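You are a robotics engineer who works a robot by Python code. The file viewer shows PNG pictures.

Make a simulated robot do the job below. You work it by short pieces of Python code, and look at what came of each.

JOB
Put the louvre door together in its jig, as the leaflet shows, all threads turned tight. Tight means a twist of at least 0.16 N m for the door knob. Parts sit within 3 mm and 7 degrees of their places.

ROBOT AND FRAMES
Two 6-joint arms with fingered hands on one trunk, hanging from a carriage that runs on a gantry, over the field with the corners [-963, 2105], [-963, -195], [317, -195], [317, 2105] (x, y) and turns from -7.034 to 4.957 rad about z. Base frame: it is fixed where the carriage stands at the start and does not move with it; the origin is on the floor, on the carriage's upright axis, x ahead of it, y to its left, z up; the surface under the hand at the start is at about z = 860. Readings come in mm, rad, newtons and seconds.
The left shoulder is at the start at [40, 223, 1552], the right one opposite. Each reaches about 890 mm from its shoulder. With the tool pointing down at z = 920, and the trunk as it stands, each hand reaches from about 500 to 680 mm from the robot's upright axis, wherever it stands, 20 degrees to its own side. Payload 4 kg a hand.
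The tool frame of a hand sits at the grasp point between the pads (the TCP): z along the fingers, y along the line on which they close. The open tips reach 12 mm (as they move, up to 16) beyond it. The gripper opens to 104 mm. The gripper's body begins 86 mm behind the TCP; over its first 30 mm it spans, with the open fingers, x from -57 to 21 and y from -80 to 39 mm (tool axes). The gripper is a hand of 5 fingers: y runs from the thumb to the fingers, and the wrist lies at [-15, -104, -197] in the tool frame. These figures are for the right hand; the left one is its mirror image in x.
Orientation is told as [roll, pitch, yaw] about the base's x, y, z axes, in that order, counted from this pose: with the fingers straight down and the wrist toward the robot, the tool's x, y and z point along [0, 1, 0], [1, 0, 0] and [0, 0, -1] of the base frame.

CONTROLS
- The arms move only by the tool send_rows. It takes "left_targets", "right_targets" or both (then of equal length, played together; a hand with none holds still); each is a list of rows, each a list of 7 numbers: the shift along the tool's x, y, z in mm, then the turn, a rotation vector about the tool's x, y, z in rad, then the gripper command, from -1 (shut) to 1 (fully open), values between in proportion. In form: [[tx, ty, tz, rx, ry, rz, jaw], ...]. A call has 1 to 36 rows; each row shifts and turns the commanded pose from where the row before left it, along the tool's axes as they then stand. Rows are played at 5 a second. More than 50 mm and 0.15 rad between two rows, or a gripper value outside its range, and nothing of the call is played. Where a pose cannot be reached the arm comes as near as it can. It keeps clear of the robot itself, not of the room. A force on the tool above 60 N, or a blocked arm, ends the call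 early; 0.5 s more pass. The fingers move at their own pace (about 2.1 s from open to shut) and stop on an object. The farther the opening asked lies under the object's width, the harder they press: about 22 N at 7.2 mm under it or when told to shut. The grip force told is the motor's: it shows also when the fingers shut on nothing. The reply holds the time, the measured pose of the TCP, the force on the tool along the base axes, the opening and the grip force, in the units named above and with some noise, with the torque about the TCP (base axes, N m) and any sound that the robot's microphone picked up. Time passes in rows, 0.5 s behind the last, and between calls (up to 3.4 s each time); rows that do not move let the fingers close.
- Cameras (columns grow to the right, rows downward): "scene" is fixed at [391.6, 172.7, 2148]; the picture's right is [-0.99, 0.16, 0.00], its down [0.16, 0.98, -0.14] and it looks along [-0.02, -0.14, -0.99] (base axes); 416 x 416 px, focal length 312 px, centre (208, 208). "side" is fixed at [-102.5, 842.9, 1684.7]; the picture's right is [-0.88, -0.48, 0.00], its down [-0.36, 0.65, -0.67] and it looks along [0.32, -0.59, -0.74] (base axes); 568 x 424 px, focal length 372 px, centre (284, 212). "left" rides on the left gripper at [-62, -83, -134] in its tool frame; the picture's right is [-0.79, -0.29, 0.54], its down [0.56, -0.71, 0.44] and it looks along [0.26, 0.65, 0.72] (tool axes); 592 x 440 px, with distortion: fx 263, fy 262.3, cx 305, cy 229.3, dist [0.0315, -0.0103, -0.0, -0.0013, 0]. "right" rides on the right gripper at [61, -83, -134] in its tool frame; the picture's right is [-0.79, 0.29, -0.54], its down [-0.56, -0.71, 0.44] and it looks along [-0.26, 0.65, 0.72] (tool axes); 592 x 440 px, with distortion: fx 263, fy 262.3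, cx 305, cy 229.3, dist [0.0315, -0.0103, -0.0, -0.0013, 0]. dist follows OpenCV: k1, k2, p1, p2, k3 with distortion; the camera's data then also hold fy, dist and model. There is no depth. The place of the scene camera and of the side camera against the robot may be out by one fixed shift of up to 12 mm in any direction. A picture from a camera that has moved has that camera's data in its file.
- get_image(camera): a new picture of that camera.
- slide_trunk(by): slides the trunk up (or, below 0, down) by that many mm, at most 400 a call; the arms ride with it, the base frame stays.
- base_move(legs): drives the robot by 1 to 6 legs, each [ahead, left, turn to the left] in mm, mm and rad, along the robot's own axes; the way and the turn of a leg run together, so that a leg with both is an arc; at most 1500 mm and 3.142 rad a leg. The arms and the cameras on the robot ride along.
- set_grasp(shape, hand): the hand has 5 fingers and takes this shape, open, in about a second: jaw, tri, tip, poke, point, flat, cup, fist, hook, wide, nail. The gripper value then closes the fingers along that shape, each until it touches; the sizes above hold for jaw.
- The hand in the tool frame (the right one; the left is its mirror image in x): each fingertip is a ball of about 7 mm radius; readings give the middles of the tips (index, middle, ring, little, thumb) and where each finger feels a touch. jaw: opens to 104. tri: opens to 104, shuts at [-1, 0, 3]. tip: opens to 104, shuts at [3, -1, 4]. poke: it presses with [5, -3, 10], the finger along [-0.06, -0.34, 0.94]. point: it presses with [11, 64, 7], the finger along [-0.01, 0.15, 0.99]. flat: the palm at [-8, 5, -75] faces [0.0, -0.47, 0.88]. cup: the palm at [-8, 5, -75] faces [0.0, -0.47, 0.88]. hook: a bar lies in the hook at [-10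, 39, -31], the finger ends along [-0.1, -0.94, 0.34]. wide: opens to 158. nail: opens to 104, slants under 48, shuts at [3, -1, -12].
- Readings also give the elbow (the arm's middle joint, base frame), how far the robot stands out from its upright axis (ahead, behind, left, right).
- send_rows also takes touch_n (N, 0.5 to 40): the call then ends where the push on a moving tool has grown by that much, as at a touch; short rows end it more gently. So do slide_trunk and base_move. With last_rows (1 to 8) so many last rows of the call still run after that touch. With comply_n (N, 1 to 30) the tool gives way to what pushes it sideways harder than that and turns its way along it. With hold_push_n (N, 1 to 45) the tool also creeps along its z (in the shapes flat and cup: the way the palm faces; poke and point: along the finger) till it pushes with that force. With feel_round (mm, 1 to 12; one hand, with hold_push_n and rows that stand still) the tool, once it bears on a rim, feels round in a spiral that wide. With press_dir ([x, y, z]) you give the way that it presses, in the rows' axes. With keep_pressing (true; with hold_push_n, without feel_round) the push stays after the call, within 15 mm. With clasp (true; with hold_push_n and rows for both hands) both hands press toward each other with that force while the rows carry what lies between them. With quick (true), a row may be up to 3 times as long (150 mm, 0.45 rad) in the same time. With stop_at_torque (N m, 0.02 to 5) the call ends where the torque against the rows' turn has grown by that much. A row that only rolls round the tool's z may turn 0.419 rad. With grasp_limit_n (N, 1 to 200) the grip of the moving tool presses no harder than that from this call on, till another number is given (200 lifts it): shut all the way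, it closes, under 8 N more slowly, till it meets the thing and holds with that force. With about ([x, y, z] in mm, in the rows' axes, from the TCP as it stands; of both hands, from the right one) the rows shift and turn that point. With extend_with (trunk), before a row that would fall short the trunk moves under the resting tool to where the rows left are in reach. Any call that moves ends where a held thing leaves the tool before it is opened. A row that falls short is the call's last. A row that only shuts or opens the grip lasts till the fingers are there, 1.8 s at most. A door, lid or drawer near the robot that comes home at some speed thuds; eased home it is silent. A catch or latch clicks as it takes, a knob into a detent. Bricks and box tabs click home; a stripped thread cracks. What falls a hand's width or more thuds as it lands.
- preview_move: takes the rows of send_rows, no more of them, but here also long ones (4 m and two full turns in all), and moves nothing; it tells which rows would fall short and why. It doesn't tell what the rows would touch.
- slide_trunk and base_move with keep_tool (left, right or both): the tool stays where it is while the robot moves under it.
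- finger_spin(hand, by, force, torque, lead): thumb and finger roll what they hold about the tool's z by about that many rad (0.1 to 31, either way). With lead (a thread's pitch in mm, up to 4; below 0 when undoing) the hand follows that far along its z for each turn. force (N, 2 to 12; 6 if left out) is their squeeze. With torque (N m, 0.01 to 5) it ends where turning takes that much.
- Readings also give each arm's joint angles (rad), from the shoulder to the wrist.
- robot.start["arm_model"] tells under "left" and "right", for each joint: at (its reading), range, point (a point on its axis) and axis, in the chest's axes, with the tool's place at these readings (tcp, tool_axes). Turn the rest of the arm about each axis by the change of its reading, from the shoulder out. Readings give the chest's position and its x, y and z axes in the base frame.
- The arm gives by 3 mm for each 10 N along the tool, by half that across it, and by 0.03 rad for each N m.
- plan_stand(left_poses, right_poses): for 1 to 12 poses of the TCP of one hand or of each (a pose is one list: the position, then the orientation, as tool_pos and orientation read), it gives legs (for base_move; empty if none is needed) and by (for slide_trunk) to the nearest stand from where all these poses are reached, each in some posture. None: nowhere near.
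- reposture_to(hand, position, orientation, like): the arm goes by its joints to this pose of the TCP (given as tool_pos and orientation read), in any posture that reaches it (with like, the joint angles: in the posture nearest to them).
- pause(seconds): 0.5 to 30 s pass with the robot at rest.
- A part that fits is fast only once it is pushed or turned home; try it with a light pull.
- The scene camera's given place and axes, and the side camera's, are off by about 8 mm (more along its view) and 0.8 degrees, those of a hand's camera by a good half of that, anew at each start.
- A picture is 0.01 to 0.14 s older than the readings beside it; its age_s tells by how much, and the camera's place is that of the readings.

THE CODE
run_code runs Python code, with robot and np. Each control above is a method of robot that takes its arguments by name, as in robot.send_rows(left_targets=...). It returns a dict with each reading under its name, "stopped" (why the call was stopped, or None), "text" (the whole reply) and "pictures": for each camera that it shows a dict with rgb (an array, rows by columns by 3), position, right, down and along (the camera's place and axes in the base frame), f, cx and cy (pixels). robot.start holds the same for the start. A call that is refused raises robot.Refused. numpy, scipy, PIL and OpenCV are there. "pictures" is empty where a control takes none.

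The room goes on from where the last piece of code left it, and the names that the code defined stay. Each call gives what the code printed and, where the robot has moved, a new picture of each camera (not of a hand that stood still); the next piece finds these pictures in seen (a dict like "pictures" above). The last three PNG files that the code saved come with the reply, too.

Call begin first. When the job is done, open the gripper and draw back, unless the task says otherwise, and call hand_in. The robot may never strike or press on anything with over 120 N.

Request:
begin()

```text
The code runs in /workdir/runs/start0.
time: 0.0
left_tool_pos: [614.9, 7.0, 981.0]
left_orientation: [0.0, 0.0, 0.0]
left_wrist_force: [0.4, 0.5, 0.5]
left_ft_torque: [-0.05, 0.01, 0.01]
left_width: 103.5
left_grasp_force: 0.0
left_shape: jaw
left_fingertips: [[-10.7, 58.4, 1.7], [9.6, 59.4, 3.9], [31.5, 59.0, 0.9], [55.3, 54.9, -18.7], [-0.8, -59.0, 2.1]]
left_joint angles: [0.515, -0.246, 0.0, 0.841, 2.775, 0.742, -2.899]
left_elbow: [230.2, 137.4, 1279.7]
right_tool_pos: [374.9, -383.9, 1170.4]
right_orientation: [0.0, 0.0, 0.0]
right_wrist_force: [-0.2, 0.1, -0.4]
right_ft_torque: [-0.04, -0.01, 0.04]
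right_width: 103.7
right_grasp_force: 0.1
right_shape: jaw
right_fingertips: [[10.8, 57.5, 3.0], [-10.2, 58.7, 3.9], [-30.9, 59.3, 0.1], [-54.8, 55.0, -18.3], [-0.2, -58.8, 1.4]]
right_joint angles: [-0.532, 1.014, 0.0, 2.327, 0.396, -1.009, 0.759]
right_elbow: [-25.5, -513.6, 1379.7]
trunk travel left (down, up): [-725.0, 75.0]
robot x, y, heading: [-0.5, 2.5, -0.005]
stands out: [691.0, 104.0, 290.0, 597.0]
chest position: [0.1, 1.0, 1551.9]
chest axes: [[1.0, 0.0, 0.0], [0.0, 1.0, 0.0], [0.0, 0.0, 1.0]]
at 0 s; pictures: scene, right, left, side
```

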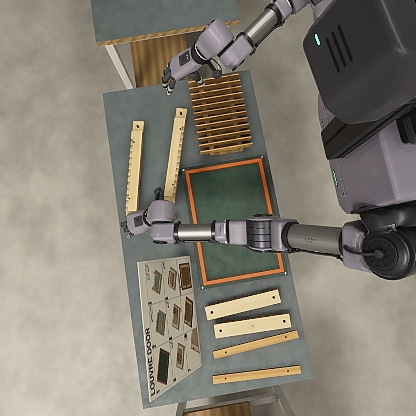

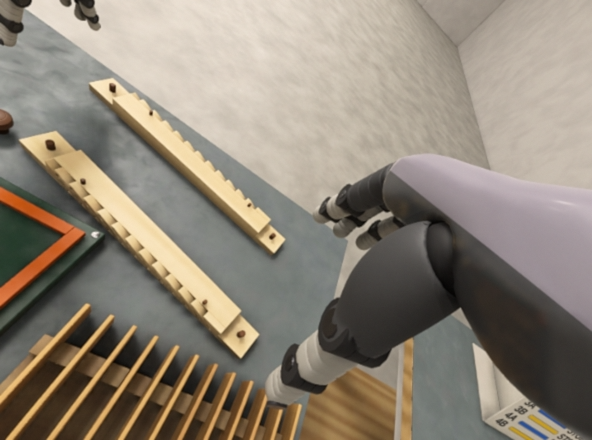

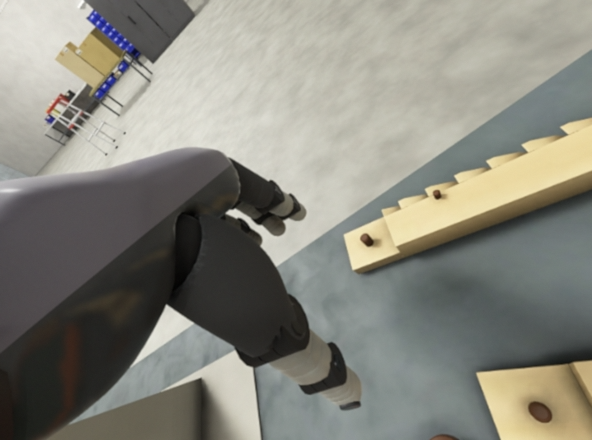

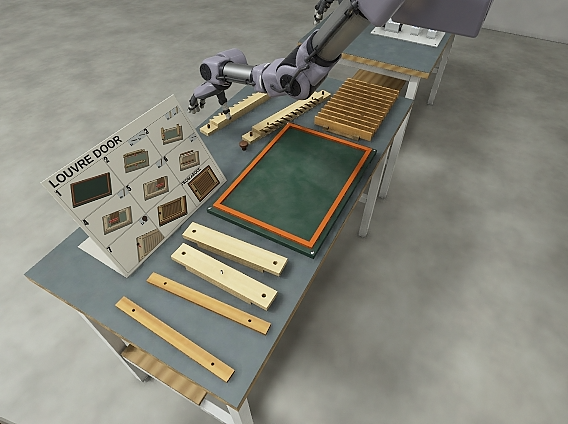

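```python
import numpy as np, cv2, json
from PIL import Image
print(robot.start.keys())
for k,v in robot.start['pictures'].items():
    print(k,{a:(b if a!='rgb' else b.shape) for a,b in v.items()})
print(json.dumps(robot.start['arm_model'],default=str))
def save(img,name,scale=1,crop=None):
    if isinstance(img,dict): img=img['rgb']
    im=np.asarray(img).astype(np.uint8)
    if crop is not None:
        x0,y0,x1,y1=crop; im=im[y0:y1,x0:x1]
    if scale!=1: im=cv2.resize(im,None,fx=scale,fy=scale,interpolation=cv2.INTER_CUBIC)
    Image.fromarray(im).save(name)
P=robot.start['pictures']
save(P['side'],'a.png',5,(30,85,240,285))
save(P['scene'],'b.png',3,(90,50,330,416))
print([m for m in dir(robot) if not m.startswith('_')])
```

```text
dict_keys(['stopped', 'text', 'time', 'left_tool_pos', 'left_orientation', 'left_wrist_force', 'left_ft_torque', 'left_width', 'left_grasp_force', 'left_shape', 'left_fingertips', 'left_joint angles', 'left_elbow', 'right_tool_pos', 'right_orientation', 'right_wrist_force', 'right_ft_torque', 'right_width', 'right_grasp_force', 'right_shape', 'right_fingertips', 'right_joint angles', 'right_elbow', 'trunk travel left (down, up)', 'robot x, y, heading', 'stands out', 'chest position', 'chest axes', 'pictures', 'arm_model'])
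scene {'position': array([ 391.6,  172.7, 2148. ]), 'right': array([-0.9868,  0.1617,  0.    ]), 'down': array([ 0.1601,  0.9771, -0.1404]), 'along': array([-0.0227, -0.1386, -0.9901]), 'f': 311.7, 'cx': 208.0, 'cy': 208.0, 'age_s': 0.1, 'rgb': (416, 416, 3)}
right {'position': array([ 292.1, -323.2, 1304. ]), 'right': array([ 0.2901, -0.7888,  0.5419]), 'down': array([-0.7054, -0.5589, -0.4361]), 'along': array([ 0.6468, -0.2557, -0.7185]), 'f': 263.0, 'cx': 305.0, 'cy': 229.3, 'fy': 262.3, 'dist': array([ 0.0315, -0.0103, -0.    , -0.0013,  0.    ]), 'model': 'radial', 'age_s': 0.026, 'rgb': (440, 592, 3)}
left {'position': array([ 533. ,  -54.8, 1114.4]), 'right': array([-0.2875, -0.7892, -0.5427]), 'down': array([-0.7065,  0.5574, -0.4362]), 'along': array([ 0.6466,  0.258 , -0.7178]), 'f': 263.0, 'cx': 305.0, 'cy': 229.3, 'fy': 262.3, 'dist': array([ 0.0315, -0.0103, -0.    , -0.0013,  0.    ]), 'model': 'radial', 'age_s': 0.038, 'rgb': (440, 592, 3)}
side {'position': array([-102.5,  842.9, 1684.7]), 'right': array([-0.875 , -0.4842,  0.    ]), 'down': array([-0.3599,  0.6503, -0.669 ]), 'along': array([ 0.3239, -0.5854, -0.7433]), 'f': 372.3, 'cx': 284.0, 'cy': 212.0, 'age_s': 0.095, 'rgb': (424, 568, 3)}
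{"left": {"at": [0.51557, -0.24609, 0.0, 0.84125, 2.77542, 0.74107, -2.89829], "range": [[-1.15192, 2.96706], [-0.40143, 2.56563], [0.0, 0.0], [0.03491, 2.51327], [-2.86234, 2.86234], [-2.00713, 2.00713], [-3.00197, 3.00197]], "point": [[40.0, 152.4, 0.0], [40.0, 223.0, 0.0], [89.4, 197.8, -87.1], [230.9, 139.2, -275.4], [319.8, 117.6, -323.7], [510.9, 22.8, -373.7], [544.0, 22.8, -417.6]], "axis": [[0.0, -1.0, 0.0], [0.87, 0.0, 0.4931], [0.0, 0.0, 0.0], [-0.1201, -0.9699, 0.2119], [-0.9673, 0.1623, 0.1948], [0.1921, 0.9706, 0.145], [-0.6018, -0.0002, 0.7986]], "slides": [false, false, false, false, false, false, false], "tcp": [615.3, 7.9, -570.9], "tool_axes": [[-0.0003, 1.0, 0.0001], [1.0, 0.0003, 0.0], [0.0, 0.0001, -1.0]]}, "right": {"at": [-0.5318, 1.01386, 0.0, 2.3274, 0.39549, -1.00897, 0.75887], "range": [[-1.15192, 2.96706], [-0.40143, 2.56563], [0.0, 0.0], [0.03491, 2.51327], [-2.86234, 2.86234], [-2.00713, 2.00713], [-3.00197, 3.00197]], "point": [[40.0, -152.3, 0.0], [40.0, -223.0, 0.0], [12.3, -310.6, -47.0], [-26.1, -515.1, -172.1], [66.0, -476.2, -198.2], [270.7, -399.2, -184.1], [303.8, -399.2, -228.0]], "axis": [[0.0, -1.0, 0.0], [-0.8619, 0.0, 0.5071], [0.0, 0.0, 0.0], [0.4304, -0.5286, 0.7316], [0.8108, 0.5827, -0.056], [0.55, -0.7256, 0.4135], [0.6015, 0.0007, -0.7989]], "slides": [false, false, false, false, false, false, false], "tcp": [375.1, -384.1, -381.4], "tool_axes": [[-0.0004, 1.0, 0.0005], [1.0, 0.0004, -0.0004], [-0.0004, 0.0005, -1.0]]}}
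['Refused', 'start']
at 0 s; pictures: a.png, b.png
```

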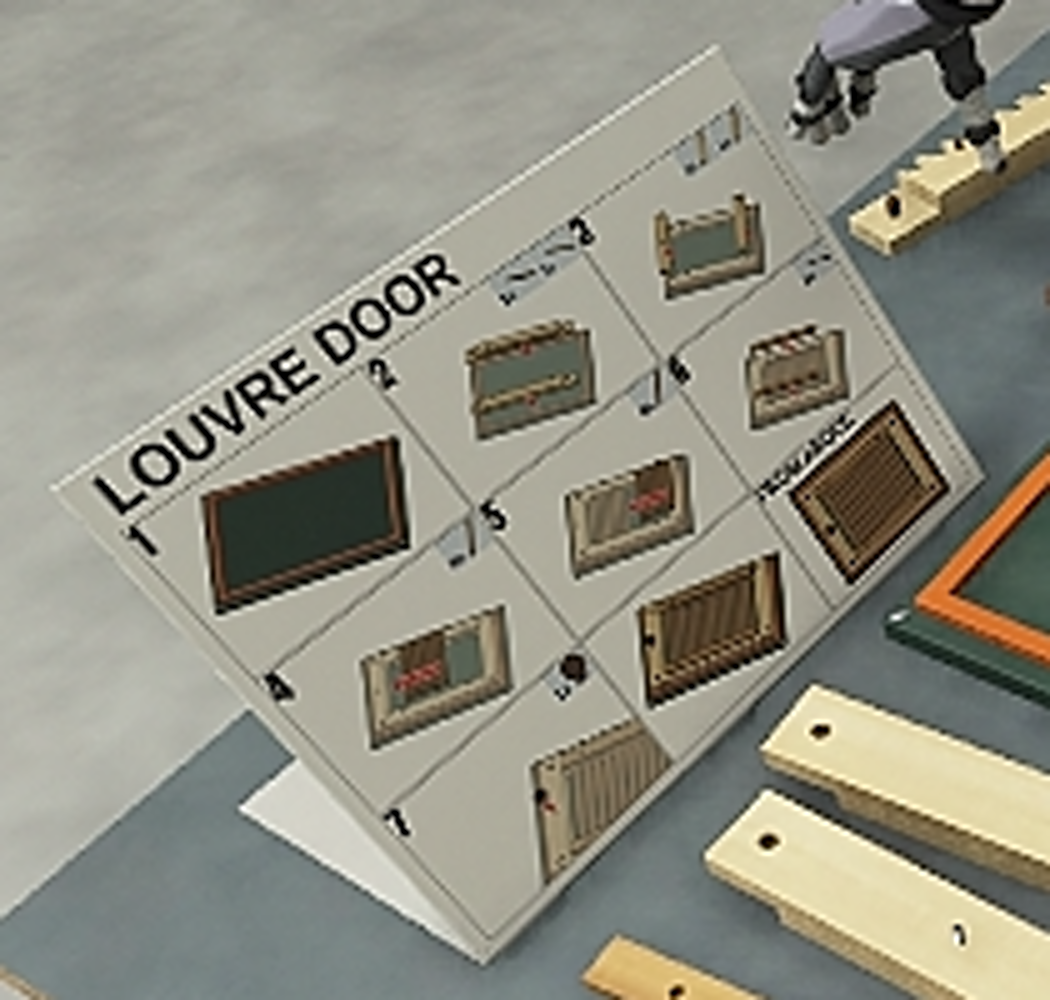

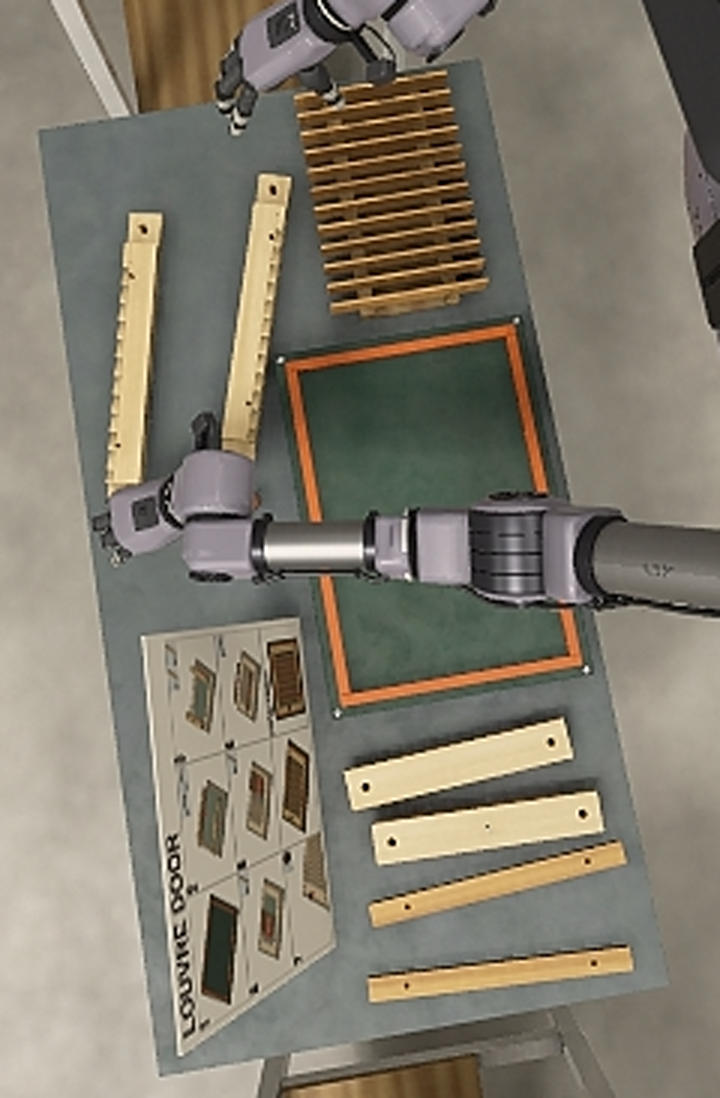

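```python
from scipy.spatial.transform import Rotation as Rot
np.set_printoptions(precision=2,suppress=True,linewidth=150)
R0=np.array([[0,1,0],[1,0,0],[0,0,-1.]]).T
def o2R(o): return Rot.from_euler('xyz',o).as_matrix()@R0
def R2o(R): return Rot.from_matrix(R@R0.T).as_euler('xyz')
def camM(c):
    M=np.array([c['right'],c['down'],c['along']],float).T
    u,s,vt=np.linalg.svd(M); return u@vt
def K(c): return np.array([[c['f'],0,c['cx']],[0,c.get('fy',c['f']),c['cy']],[0,0,1.]])
def ray(c,uv):
    d=c.get('dist',None)
    p=cv2.undistortPoints(np.array(uv,float).reshape(-1,1,2),K(c),None if d is None else np.array(d,float)).reshape(2)
    v=camM(c)@np.array([p[0],p[1],1.]); return np.array(c['position'],float),v/np.linalg.norm(v)
def onz(c,uv,z):
    o,v=ray(c,uv); return o+v*(z-o[2])/v[2]
def proj(c,X):
    X=np.array(X,float).reshape(-1,3); Y=(X-np.array(c['position']))@camM(c)
    d=c.get('dist',None)
    uv,_=cv2.projectPoints(Y,np.zeros(3),np.zeros(3),K(c),np.zeros(5) if d is None else np.array(d,float))
    return uv.reshape(-1,2)
def tri(obs):
    A=np.zeros((3,3));b=np.zeros(3);L=[]
    for c,uv in obs:
        o,v=ray(c,uv);M=np.eye(3)-np.outer(v,v);A+=M;b+=M@o;L.append((o,M))
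    X=np.linalg.solve(A,b); return X,np.array([np.linalg.norm(M@(X-o)) for o,M in L])
sc=P['scene'];sd=P['side']
def b2(u,v): return (90+(u+.5)/3-.5,50+(v+.5)/3-.5)
def a2(u,v): return (30+(u+.5)/5-.5,85+(v+.5)/5-.5)
for n,b,a in [('TL',(178,1055),(52,487)),('TR',(142,636),(717,44)),('BR',(298,617),(985,476)),('BL',(335,945),(484,963))]:
    print(n,tri([(sc,b2(*b)),(sd,a2(*a))]))
for n,b in [('jig',(287,362)),('jig',(517,322)),('jig',(586,666)),('jig',(340,708)),('tab',(39,130)),('tab',(480,60)),('tab',(667,985)),('tab',(161,1076))]:
    print(n,onz(sc,b2(*b),870))
```

```text
TL (array([ 640.52,  585.43, 1131.34]), array([0.49, 0.49]))
TR (array([ 623.29,  167.09, 1132.85]), array([2.39, 2.39]))
BR (array([471.38, 174.41, 878.57]), array([2.87, 2.87]))
BL (array([487.33, 592.  , 878.45]), array([1.92, 1.92]))
jig [ 430.62 -179.79  870.  ]
jig [ 101.07 -184.65  870.  ]
jig [ 98.33 299.33 870.  ]
jig [432.77 300.23 870.  ]
tab [ 734.45 -581.47  870.  ]
tab [  80.74 -585.72  870.  ]
tab [ 74.52 709.77 870.  ]
tab [728.66 711.95 870.  ]
at 0 s; pictures: none, as the robot has not moved
```

```python
from scipy.optimize import least_squares
AM=robot.start['arm_model']
S=dict(robot.start)
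def upd(r):
    for k,v in r.items():
        if k!='pictures': S[k]=v
    return r
def pose(h): return np.array(S[h+'_tool_pos'],float),o2R(S[h+'_orientation'])
def rodr(a,t):
    a=np.array(a,float);n=np.linalg.norm(a)
    if n<1e-6: return np.eye(3)
    a=a/n;Kx=np.array([[0,-a[2],a[1]],[a[2],0,-a[0]],[-a[1],a[0],0]])
    return np.eye(3)+np.sin(t)*Kx+(1-np.cos(t))*Kx@Kx
def fk(h,q,pts=False):
    m=AM[h];R=np.eye(3);t=np.zeros(3);PP=[];AX=[]
    for i in range(7):
        p=np.array(m['point'][i]);PP.append(R@p+t);AX.append(R@np.array(m['axis'][i]))
        Ri=rodr(m['axis'][i],q[i]-m['at'][i])
        t=t+R@(p-Ri@p);R=R@Ri
    pos=R@np.array(m['tcp'])+t; RR=R@np.array(m['tool_axes']).T
    return (pos,RR,np.array(PP),np.array(AX)) if pts else (pos,RR)
IDX=[0,1,3,4,5,6]
def Rz(a): return rodr([0,0,1],a)
def stand(): 
    x,y,hd=S['robot x, y, heading']; return (x,y,hd,S['chest position'][2])
def ik(h,pos,R,st=None,q0=None,it=40):
    if st is None: st=stand()
    C=Rz(st[2]);p=C.T@(np.array(pos)-np.array([st[0],st[1],st[3]]));Rt=C.T@R
    q=np.array(S[h+'_joint angles'] if q0 is None else q0,float)
    rg=np.array(AM[h]['range'])
    for _ in range(it):
        pp,RR,PP,AX=fk(h,q,True)
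        e=np.r_[(p-pp)/300,cv2.Rodrigues(Rt@RR.T)[0].ravel()]
        if np.linalg.norm(e)<1e-4: break
        J=np.array([np.r_[np.cross(AX[i],pp-PP[i])/300,AX[i]] for i in IDX]).T
        dq=np.linalg.solve(J.T@J+1e-3*np.eye(6),J.T@e)
        mx=np.abs(dq).max()
        if mx>0.4: dq*=0.4/mx
        q[IDX]+=dq;q=np.clip(q,rg[:,0],rg[:,1])
    marg=np.minimum(q-rg[:,0],rg[:,1]-q)[IDX].min()
    return q,np.linalg.norm(e),marg
def ikall(h,pos,R,st=None,n=25):
    rg=np.array(AM[h]['range']);rs=np.random.RandomState(0);out=[]
    for i in range(n):
        q,e,m=ik(h,pos,R,st,rs.uniform(rg[:,0],rg[:,1]),60)
        if e<2e-3 and not any(np.abs(q-o[0]).max()<0.1 for o in out): out.append((q,m))
    return out
JAW={'left':1.,'right':1.}
def mkrows(p0,Ra,p1,Rb,jaw,step=40,ang=0.12,n=None):
    rv=Rot.from_matrix(Ra.T@Rb).as_rotvec();d=np.array(p1,float)-p0
    if n is None: n=max(1,int(np.ceil(np.linalg.norm(d)/step)),int(np.ceil(np.linalg.norm(rv)/ang)))
    rows=[];R=Ra.copy()
    for i in range(n):
        rows.append([float(x) for x in np.r_[R.T@d/n,rv/n,jaw]]);R=R@Rot.from_rotvec(rv/n).as_matrix()
    return rows
def brief(h):
    print(h,'pos',np.array(S[h+'_tool_pos']),'ori',np.round(S[h+'_orientation'],3).tolist(),'F',np.array(S[h+'_wrist_force']),'T',np.array(S[h+'_ft_torque']),'w',S[h+'_width'],'g',S[h+'_grasp_force'],'stop:',S.get('stopped'))
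def send(h,rows,**kw):
    r=upd(robot.send_rows(**{h+'_targets':rows},**kw)); JAW[h]=rows[-1][6]
    for l in r['text'].split('\n'):
        if any(w in l.lower() for w in ['sound','heard','short','click','thud']): print('  >>',l)
    return r
def goto(h,pos=None,R=None,jaw=None,step=40,ang=0.12,quiet=False,**kw):
    p0,Ra=pose(h)
    if pos is None: pos=p0
    if R is None: R=Ra
    if jaw is None: jaw=JAW[h]
    rows=mkrows(p0,Ra,pos,R,jaw,step,ang)
    for i in range(0,len(rows),36):
        r=send(h,rows[i:i+36],**kw)
        if r['stopped']: break
    if not quiet: brief(h)
    return r
def prev(h,pos,R):
    p0,Ra=pose(h); r=robot.preview_move(**{h+'_targets':mkrows(p0,Ra,pos,R,JAW[h])}); print(r['text']); return r
def pic(cam):
    r=robot.get_image(camera=cam); upd(r); return r['pictures'][cam]
for h in ['left','right']:
    print(fk(h,S[h+'_joint angles']),pose(h))
    print(ikall(h,*pose(h)))
r=robot.get_image(camera='left');print(r.keys(),r['text'])
```

```text
(array([ 614.73,    8.11, -571.47]), array([[ 0.,  1., -0.],
       [ 1., -0.,  0.],
       [ 0., -0., -1.]])) (array([614.9,   7. , 981. ]), array([[ 0.,  1.,  0.],
       [ 1.,  0.,  0.],
       [ 0.,  0., -1.]]))
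[(array([ 0.52, -0.25,  0.  ,  0.84,  2.77,  0.74, -2.89]), np.float64(0.09302148523251885))]
(array([ 374.97, -384.21, -381.61]), array([[-0.,  1., -0.],
       [ 1.,  0.,  0.],
       [ 0., -0., -1.]])) (array([ 374.9, -383.9, 1170.4]), array([[ 0.,  1.,  0.],
       [ 1.,  0.,  0.],
       [ 0.,  0., -1.]]))
[(array([-0.52,  1.  ,  0.  ,  2.32,  0.41, -1.02,  0.73]), np.float64(0.19099559179176007)), (array([-0.48,  1.52,  0.  ,  2.09, -2.4 ,  0.68, -2.24]), np.float64(0.4195959529858362)), (array([-0.86,  1.54,  0.  ,  2.26,  0.1 , -0.69,  1.46]), np.float64(0.2511410410966741))]
dict_keys(['stopped', 'text', 'taken', 'pictures']) taken
at 0 s; pictures: none, as the robot has not moved
```

```python
def bmove(x=None,y=None,hd=None,**kw):
    cx,cy,ch,_=stand()
    x=cx if x is None else x;y=cy if y is None else y;hd=ch if hd is None else hd
    d=Rz(ch).T@np.array([x-cx,y-cy,0]);legs=[]
    if np.linalg.norm(d)>1: legs.append([float(d[0]),float(d[1]),0.])
    if abs(hd-ch)>0.003: legs.append([0.,0.,float(hd-ch)])
    if not legs: return
    r=upd(robot.base_move(legs=legs,**kw));print('base',S['robot x, y, heading'],r['stopped']);return r
for p in [(520,200,1080),(520,200,993),(560,200,993),(480,200,993)]:
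    print(p,ik('left',p,R0))
goto('left',(540,20,1080),R0)
bmove(-130,60)
goto('left',(410,260,1060),R0)
bmove(-130,250)
goto('left',(425,449,1010),R0)
save(pic('left'),'a.png',2)
```

```text
(520, 200, 1080) (array([ 0.11,  0.19,  0.  ,  1.82,  2.86,  1.26, -3.  ]), np.float64(0.5439866581575656), np.float64(0.0))
(520, 200, 993) (array([ 0.08,  0.15,  0.  ,  1.55,  2.86,  0.96, -3.  ]), np.float64(0.47009978078024056), np.float64(0.0))
(560, 200, 993) (array([ 0.2 ,  0.13,  0.  ,  1.4 ,  2.86,  0.93, -3.  ]), np.float64(0.45310265962307406), np.float64(0.0))
(480, 200, 993) (array([-0.03,  0.17,  0.  ,  1.68,  2.86,  0.99, -3.  ]), np.float64(0.4833951948312157), np.float64(0.0))
  >> left hand out of reach, approached as far as the arm can: row 1 (row 1: the arm would meet the robot's body; short by 19.0 mm and 0.0 rad)
left pos [608.7   9.2 990.6] ori [0.0, 0.0, 0.0] F [ 0.4 -0.8 -0.6] T [0. 0. 0.] w 104.0 g 0.1 stop: None
base [-126.4, 57.6, 0.001] None
  >> left hand out of reach, approached as far as the arm can: row 2 (row 2: joint 4, 6 at its end (1 is at the shoulder); short by 37.0 mm and 0.017 rad)
left pos [ 468.7   99.4 1002.3] ori [0.0, 0.0, 0.008] F [ 0.4  0.2 -0.8] T [-0.03  0.    0.  ] w 104.0 g 0.1 stop: None
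base [-129.1, 247.5, 0.002] None
  >> left hand out of reach, approached as far as the arm can: row 1 (row 1: joint 4, 6 at its end (1 is at the shoulder); short by 23.0 mm and 0.017 rad)
left pos [ 463.8  296.9 1002.1] ori [0.014, -0.005, 0.019] F [-0.4  0.   0.5] T [ 0.01 -0.02  0.03] w 104.0 g 0.1 stop: None
at 5 s; pictures: scene, right, left, side, a.png
```

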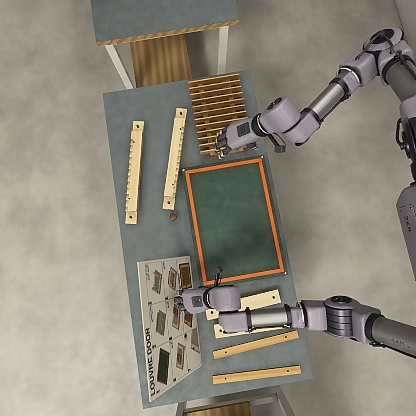

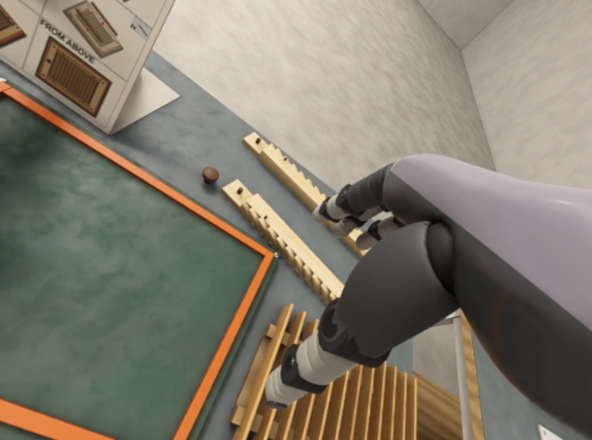

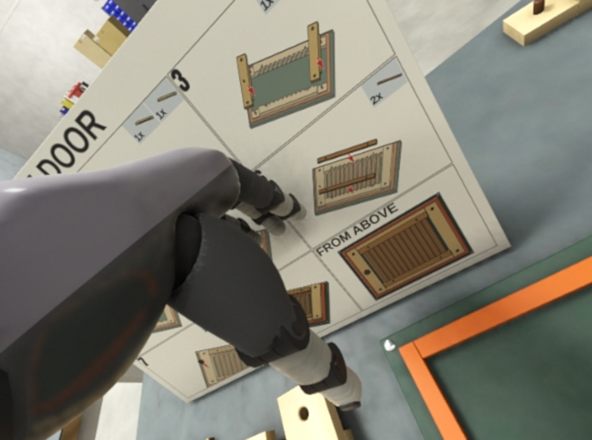

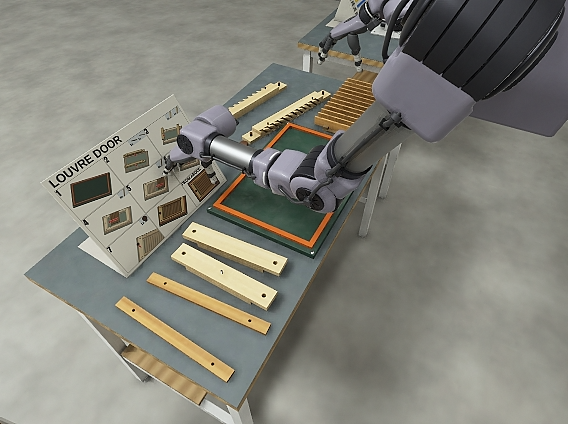

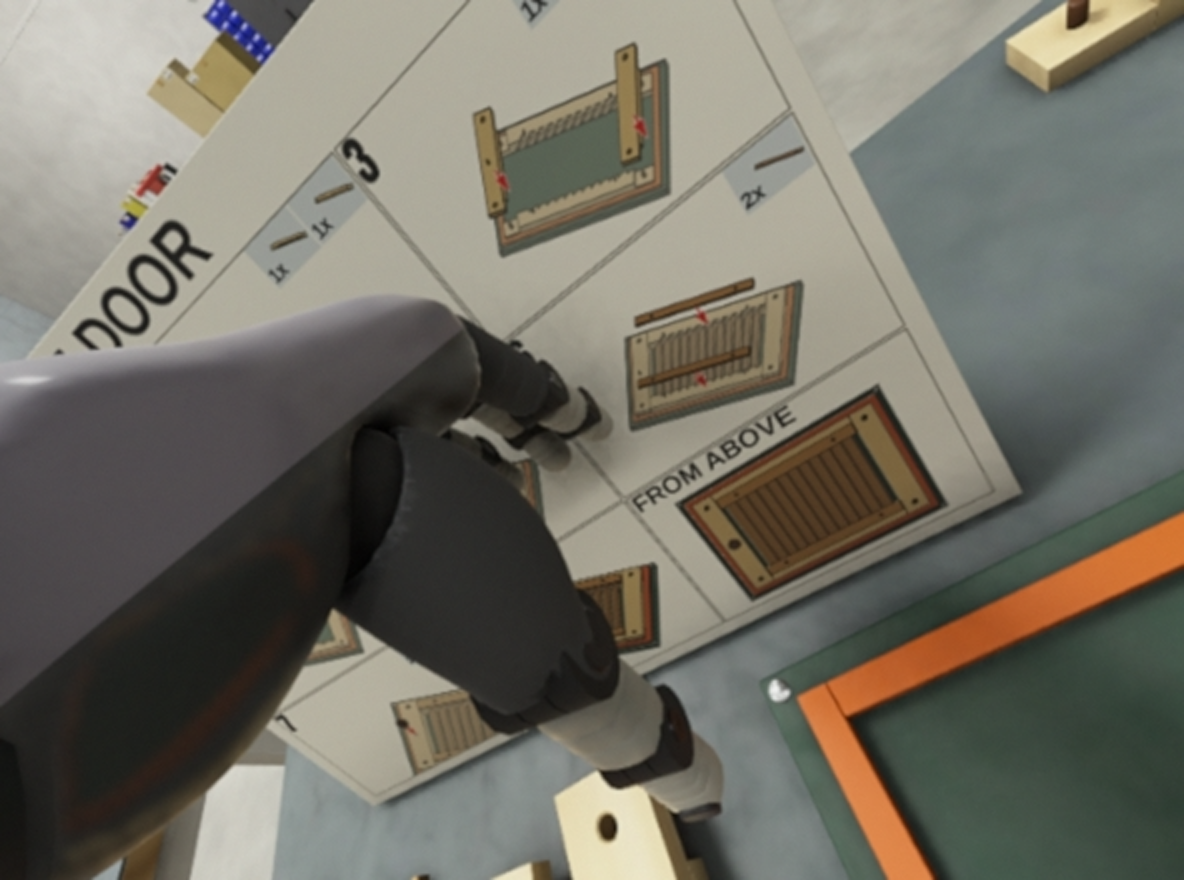

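```python
class Halt(Exception): pass
def send(h,rows,ok=False,**kw):
    r=upd(robot.send_rows(**{h+'_targets':rows},**kw)); JAW[h]=rows[-1][6]
    for l in r['text'].split('\n'):
        if any(w in l.lower() for w in ['sound','heard','short','click','thud','felt','sank']): print('  >>',l)
    if 'out of reach' in r['text']: brief(h); raise Halt('short')
    if r['stopped'] and not ok and 'touch_n' not in kw and 'stop_at_torque' not in kw and 'feel_round' not in kw:
        brief(h); raise Halt(r['stopped'])
    return r
bmove(-230,250)
print(S['text'])
for h,sg in [('left',1),('right',-1)]:
  for p in [(400,200,1080),(500,200,1000),(560,200,993),(500,300,1000),(400,400,1000),(500,0,1000)]:
    print(h,p)
    for q,m in ikall(h,(p[0],p[1]*sg,p[2]),R0,(0,0,0,1552)): print('    ',q,round(m,2))
```

```text
base [-228.4, 247.0, -0.004] None
time: 6.7
left_tool_pos: [365.0, 300.2, 1000.1]
left_orientation: [0.014, -0.005, 0.019]
left_wrist_force: [-0.6, 0.4, 0.3]
left_ft_torque: [0.0, -0.02, -0.02]
left_width: 104.0
left_grasp_force: 0.0
left_shape: jaw
left_fingertips: [[-10.7, 58.4, 1.7], [9.6, 59.4, 3.9], [31.5, 59.0, 0.9], [55.3, 54.9, -18.7], [-0.8, -59.0, 2.1]]
left_joint angles: [0.367, -0.202, 0.0, 1.15, 2.859, 0.881, -3.011]
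left_elbow: [-40.7, 401.3, 1247.9]
right_tool_pos: [145.2, -134.4, 1170.8]
right_orientation: [0.0, 0.0, 0.0]
right_wrist_force: [0.1, -0.2, -0.3]
right_ft_torque: [0.01, 0.02, 0.0]
right_width: 103.8
right_grasp_force: 0.0
right_shape: jaw
right_fingertips: [[10.8, 57.5, 3.0], [-10.2, 58.7, 3.9], [-30.9, 59.3, 0.1], [-54.8, 55.0, -18.3], [-0.2, -58.8, 1.4]]
right_joint angles: [-0.532, 1.014, 0.0, 2.327, 0.394, -1.009, 0.759]
right_elbow: [-255.5, -268.1, 1377.5]
trunk travel left (down, up): [-725.0, 75.0]
robot x, y, heading: [-228.4, 247.0, -0.004]
stands out: [670.0, 104.0, 289.0, 597.0]
chest position: [-229.6, 249.0, 1551.6]
chest axes: [[1.0, -0.0001, -0.0001], [0.0001, 1.0, 0.0], [0.0001, 0.0, 1.0]]
left (400, 200, 1080)
     [-0.21 -0.32  0.    2.08 -0.23 -1.21 -0.17] 0.08
left (500, 200, 1000)
     [ 0.05 -0.19  0.    1.56 -0.19 -0.96  0.  ] 0.21
left (560, 200, 993)
     [ 0.23 -0.16  0.    1.31 -0.18 -0.9   0.05] 0.24
left (500, 300, 1000)
     [ 0.04  0.08  0.    1.58  0.08 -0.98  0.  ] 0.48
left (400, 400, 1000)
     [-0.28  0.44  0.    1.79  0.35 -0.85  0.12] 0.72
left (500, 0, 1000)
right (400, 200, 1080)
     [-0.21 -0.32  0.    2.08 -0.23 -1.21 -0.17] 0.08
right (500, 200, 1000)
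     [ 0.05 -0.19  0.    1.56 -0.19 -0.96  0.  ] 0.21
right (560, 200, 993)
     [ 0.23 -0.16  0.    1.31 -0.18 -0.9   0.05] 0.24
right (500, 300, 1000)
     [ 0.04  0.08  0.    1.58  0.08 -0.98  0.  ] 0.48
right (400, 400, 1000)
     [-0.28  0.44  0.    1.79  0.35 -0.85  0.12] 0.72
right (500, 0, 1000)
at 7 s; pictures: scene, right, left, side
```

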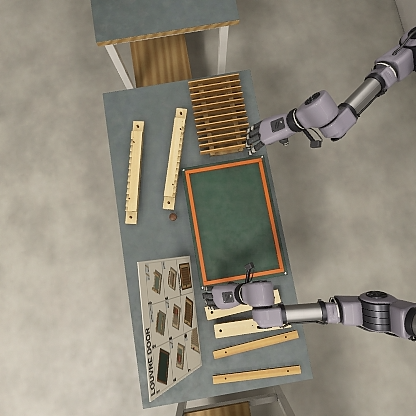

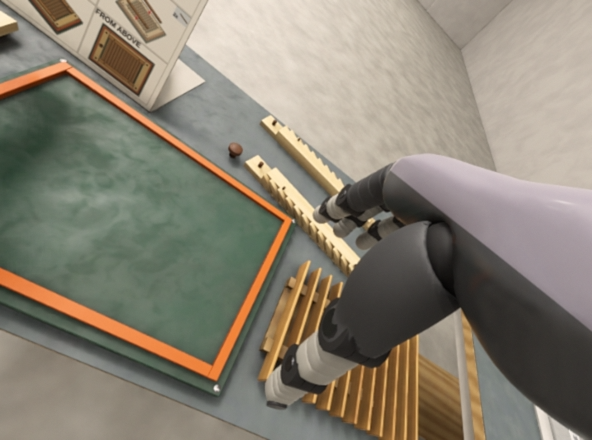

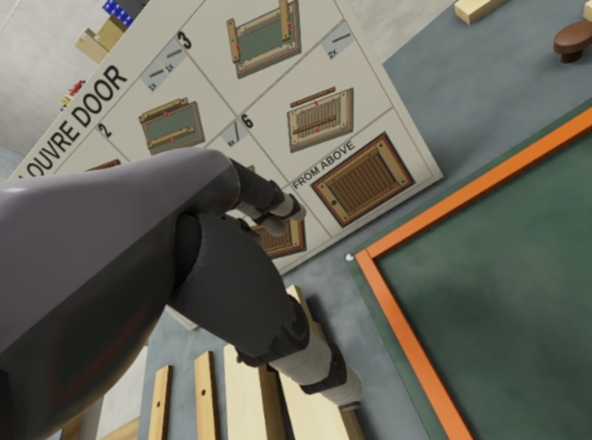

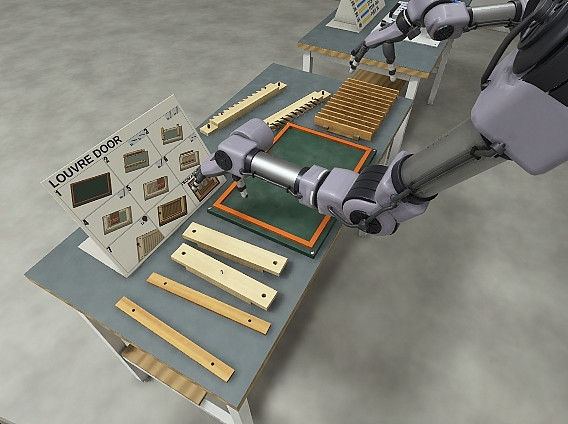

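```python
bmove(-480,250)
upd(robot.slide_trunk(by=70))
st=stand();print(st)
p=np.array([st[0]+480,st[1]+350,1150]);sols=ikall('left',p,R0);print(sols)
q=max(sols,key=lambda s:s[1])[0]
r=upd(robot.reposture_to(hand='left',position=p.tolist(),orientation=[0,0,0],like=q.tolist()));print(r['text'])
```

```text
base [-475.7, 252.0, 0.0] None
(-479.3, 252.5, -0.0, 1620.6)
[(array([-0.01,  0.28,  0.  ,  1.86,  0.24, -1.2 ,  0.09]), np.float64(0.649349603144975))]
time: 14.3
left_tool_pos: [1.1, 602.0, 1150.7]
left_orientation: [0.003, 0.002, -0.004]
left_wrist_force: [-0.2, -0.2, 0.3]
left_ft_torque: [0.02, 0.0, 0.0]
left_width: 104.0
left_grasp_force: 0.2
left_shape: jaw
left_fingertips: [[-10.7, 58.4, 1.7], [9.6, 59.4, 3.9], [31.5, 59.0, 0.9], [55.3, 54.9, -18.7], [-0.8, -59.0, 2.1]]
left_joint angles: [-0.014, 0.286, 0.0, 1.864, 0.241, -1.196, 0.084]
left_elbow: [-415.0, 574.3, 1293.3]
right_tool_pos: [-104.2, -132.4, 1240.9]
right_orientation: [0.0, 0.0, 0.0]
right_wrist_force: [-0.3, 0.2, 0.1]
right_ft_torque: [0.02, -0.02, 0.0]
right_width: 103.8
right_grasp_force: 0.0
right_shape: jaw
right_fingertips: [[10.8, 57.5, 3.0], [-10.2, 58.7, 3.9], [-30.9, 59.3, 0.1], [-54.8, 55.0, -18.3], [-0.2, -58.8, 1.4]]
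right_joint angles: [-0.536, 1.021, 0.0, 2.328, 0.394, -1.005, 0.766]
right_elbow: [-505.7, -261.6, 1451.0]
trunk travel left (down, up): [-795.0, 5.0]
robot x, y, heading: [-479.3, 252.5, -0.0]
stands out: [555.0, 104.0, 413.0, 599.0]
chest position: [-478.9, 251.5, 1620.4]
chest axes: [[1.0, 0.0, 0.0], [0.0, 1.0, 0.0], [0.0, 0.0, 1.0]]
at 14 s; pictures: scene, right, left, side
```

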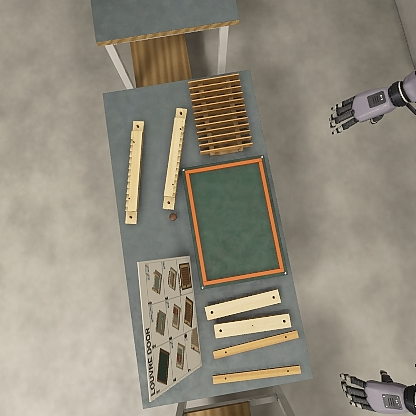

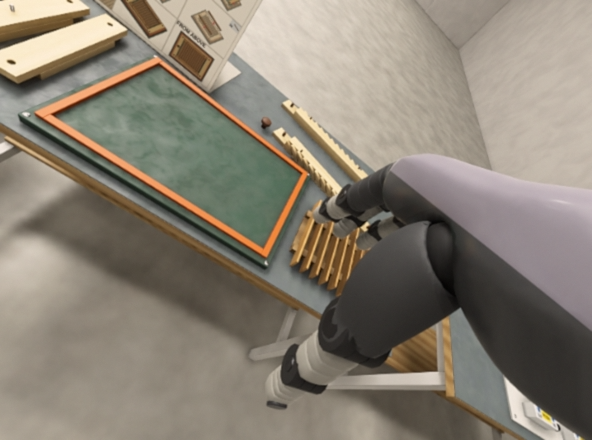

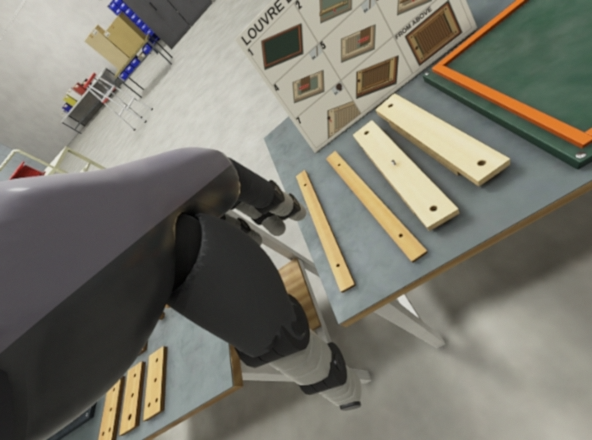

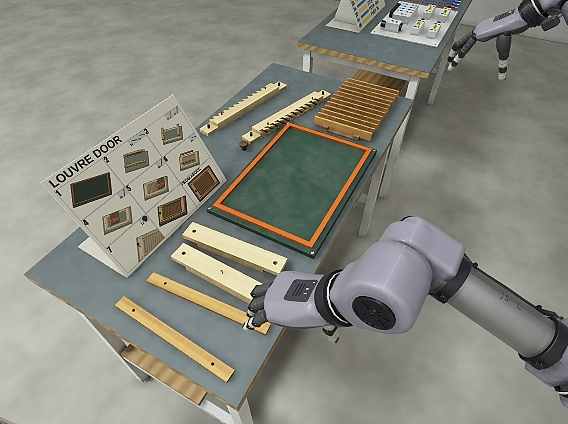

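```python
BASE0=dict(seen)
print(upd(robot.set_grasp(shape='fist',hand='left'))['text'][:600])
bmove(-130,200)
TL=np.array([640.5,585.4,1132]);TR=np.array([623.8,167.2,1132]);BL=np.array([487.6,592,878.5])
ex=(TR-TL)/np.linalg.norm(TR-TL);ey=(BL-TL);ey-=ex*(ex@ey);ey/=np.linalg.norm(ey)
def rect(c,O,ex,ey,w,h,s):
    U,V=np.meshgrid(np.arange(int(w*s))/s,np.arange(int(h*s))/s)
    X=np.array(O)+U[...,None]*ex+V[...,None]*ey
    Y=(X-np.array(c['position']))@camM(c)
    x=Y[...,0]/Y[...,2];y=Y[...,1]/Y[...,2];r2=x*x+y*y
    d=c.get('dist',np.zeros(5))
    rad=1+d[0]*r2+d[1]*r2*r2
    xd=x*rad+2*d[2]*x*y+d[3]*(r2+2*x*x);yd=y*rad+d[2]*(r2+2*y*y)+2*d[3]*x*y
    u=c['f']*xd+c['cx'];v=c.get('fy',c['f'])*yd+c['cy']
    bad=(Y[...,2]<=0)|(r2>3);u[bad]=-10
    return cv2.remap(np.asarray(c['rgb']).astype(np.uint8),u.astype(np.float32),v.astype(np.float32),cv2.INTER_CUBIC)
LV=[]
for p in [(440,640,1000),(450,560,1000),(440,480,980)]:
    goto('left',p,R0);LV.append(pic('left'))
for i,c in enumerate(LV): save(rect(c,TL,ex,ey,420,297,3),'abc'[i]+'.png')
```

```text
time: 15.9
left_tool_pos: [1.1, 601.9, 1150.5]
left_orientation: [0.003, 0.0, -0.004]
left_wrist_force: [0.1, 0.0, 0.0]
left_ft_torque: [-0.05, 0.01, 0.02]
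left_width: 0.0
left_grasp_force: 0.1
left_shape: fist
left_fingertips: [[-5.7, -6.6, -54.2], [9.4, -6.2, -55.0], [25.9, -10.7, -57.1], [41.4, -11.4, -62.6], [-22.8, 19.7, -20.0]]
left_joint angles: [-0.014, 0.286, 0.0, 1.864, 0.241, -1.194, 0.084]
left_elbow: [-415.0, 574.3, 1293.3]
right_tool_pos: [-104.2, -132.4, 1240.9]
right_orientation: [0.0, 0.0, 0.0]
right_wrist_force: [0.1, -0.3, -0.7]
right_ft_torque: [-0.01, -0.02, 0.01]
right_wi
base [-126.4, 199.6, -0.006] None
left pos [ 443.3  641.6 1000.8] ori [-0.003, 0.003, -0.003] F [-0.4 -1.   0.4] T [ 0.02  0.02 -0.01] w 0.0 g 0.1 stop: None
left pos [ 446.9  559.9 1000.1] ori [0.001, -0.001, 0.006] F [-0.2  0.6  0.4] T [-0.04  0.01 -0.02] w 0.0 g 0.1 stop: None
left pos [441.2 479.2 978.8] ori [0.002, 0.001, -0.004] F [ 0.3 -0.4  0.2] T [-0.01  0.   -0.02] w 0.0 g 0.1 stop: None
at 22 s; pictures: scene, right, left, side, a.png, b.png, c.png
```

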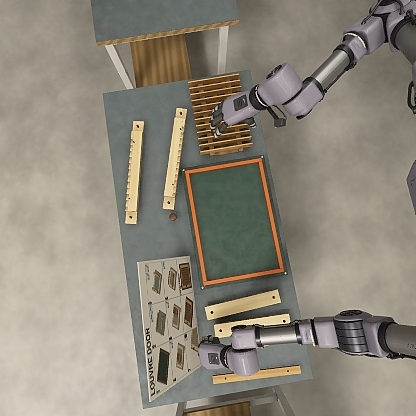

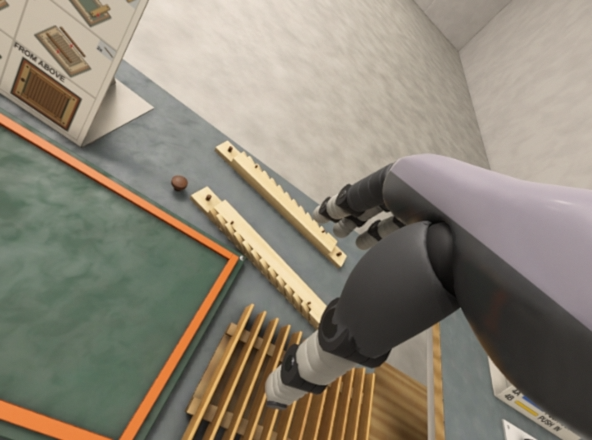

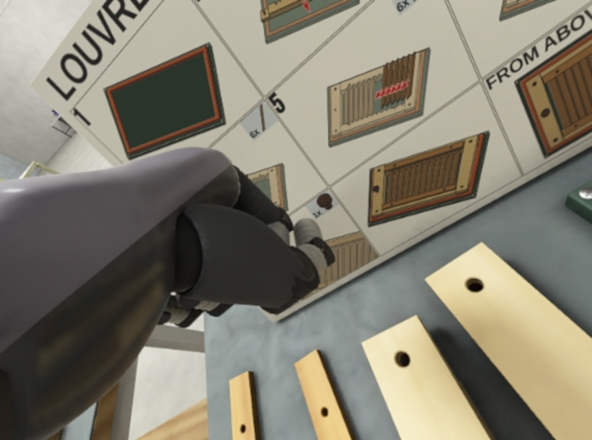

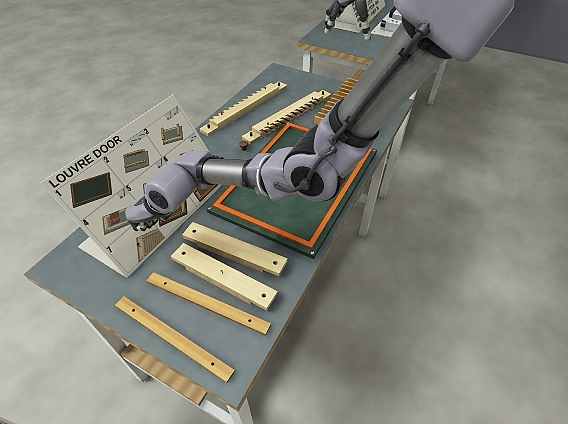

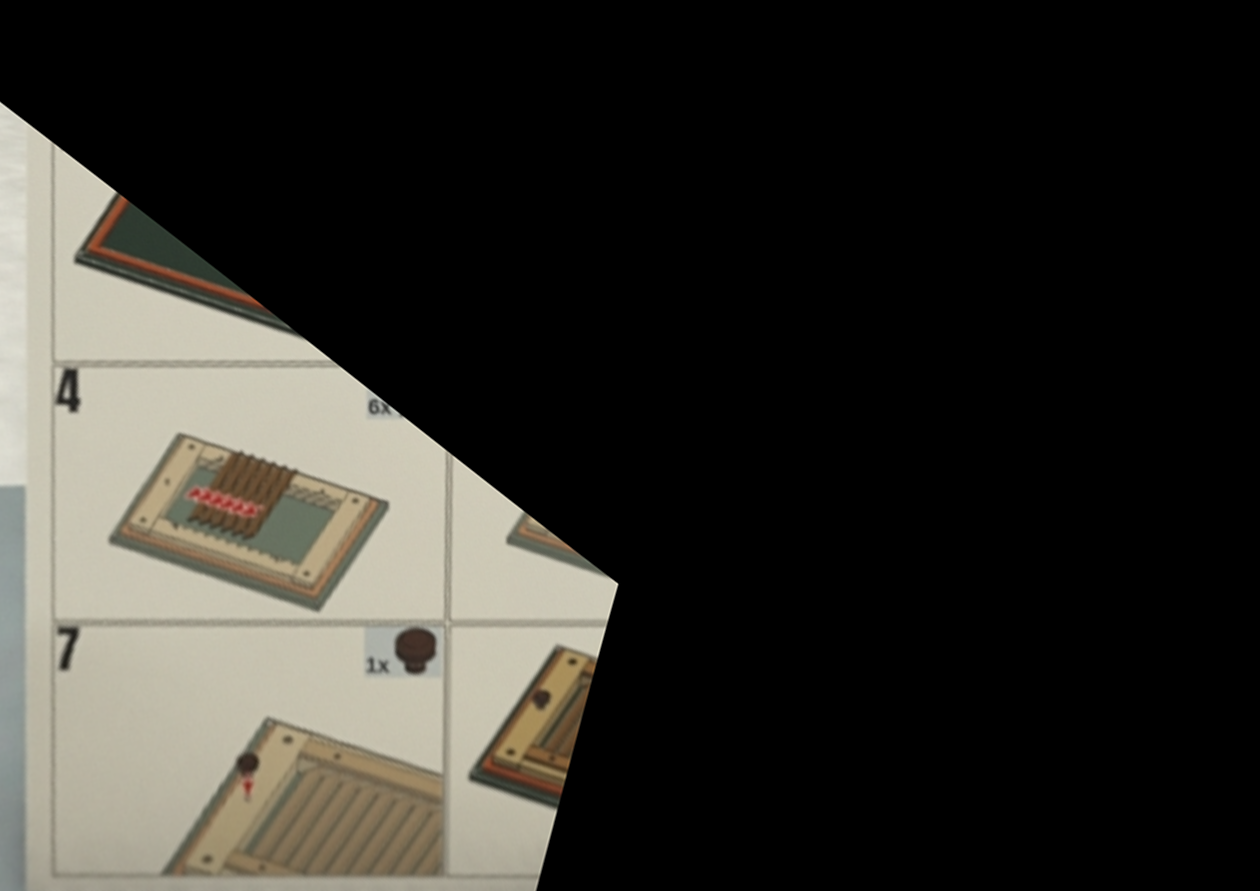

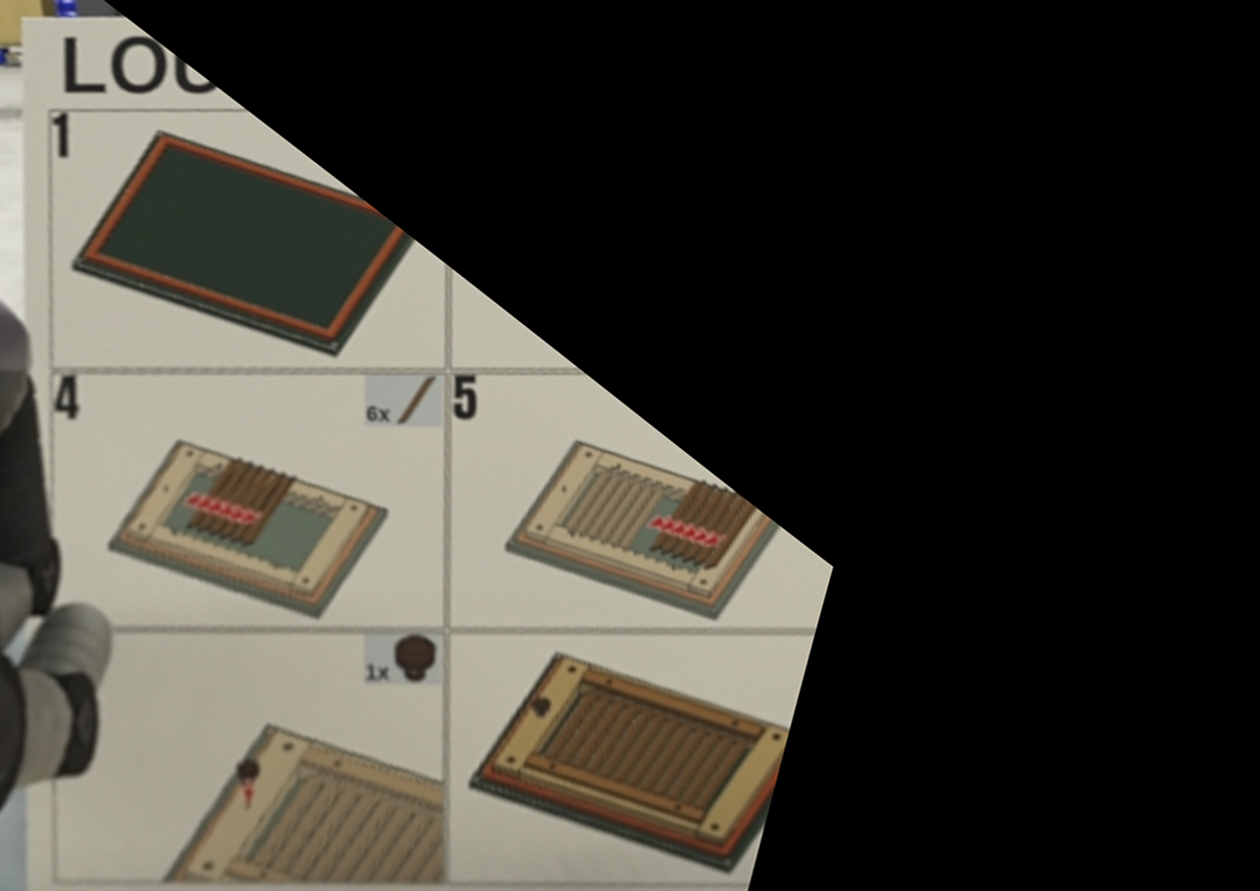

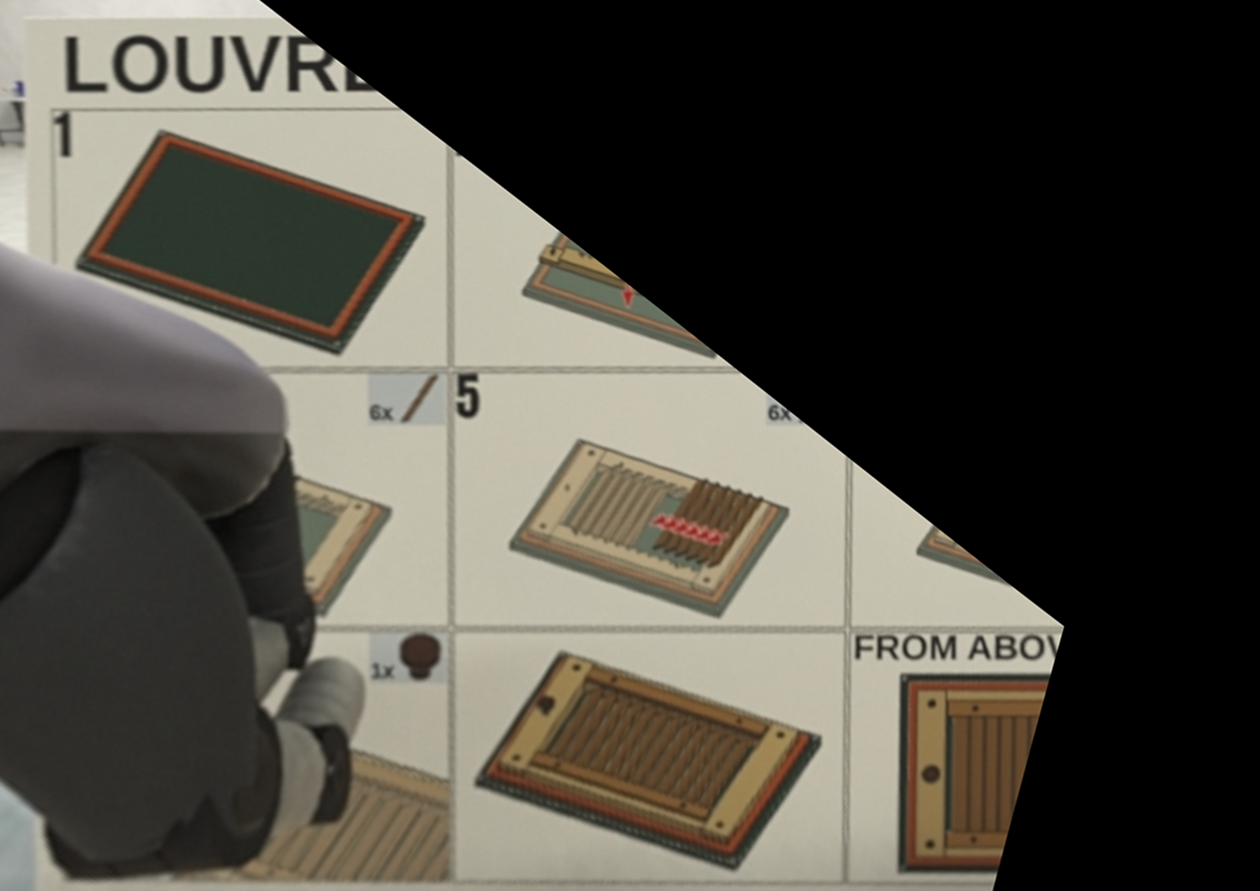

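```python
bmove(-80,20)
out=[]
for (u,v) in [(215,85),(345,85),(345,175),(345,255),(215,175)]:
    X=TL+u*ex+v*ey+np.array([-70,50,0]); X[2]=max(X[2],945)
    if X[2]==945: X[0]=425
    goto('left',X,R0);c=pic('left');LV.append(c)
    out.append(rect(c,TL+(u-68)*ex+(v-50)*ey,ex,ey,140,96,7))
save(np.vstack(out[:2]),'a.png');save(np.vstack(out[2:4]),'b.png');save(out[4],'c.png')
```

```text
base [-79.7, 26.8, -0.002] None
left pos [ 516.5  422.7 1059.8] ori [0.0, 0.003, -0.004] F [ 0.   0.3 -0.5] T [ 0.   -0.02 -0.01] w 0.0 g 0.0 stop: None
left pos [ 514.4  290.3 1059.5] ori [0.002, -0.006, 0.005] F [-0.7 -1.4 -0.1] T [ 0.    0.01 -0.02] w 0.0 g 0.0 stop: None
left pos [463.9 294.8 979.5] ori [0.003, 0.005, -0.002] F [ 0.  -0.6  0.4] T [-0.02  0.04  0.  ] w 0.0 g 0.1 stop: None
left pos [426.9 294.6 946.1] ori [-0.007, -0.004, -0.003] F [-0.2  0.6  0.2] T [0.   0.01 0.01] w 0.0 g 0.0 stop: None
left pos [470.1 422.8 982.4] ori [-0.002, 0.004, 0.005] F [ 0.  -0.2  0.3] T [-0.01 -0.03  0.01] w 0.0 g 0.1 stop: None
at 29 s; pictures: scene, right, left, side, a.png, b.png, c.png
```

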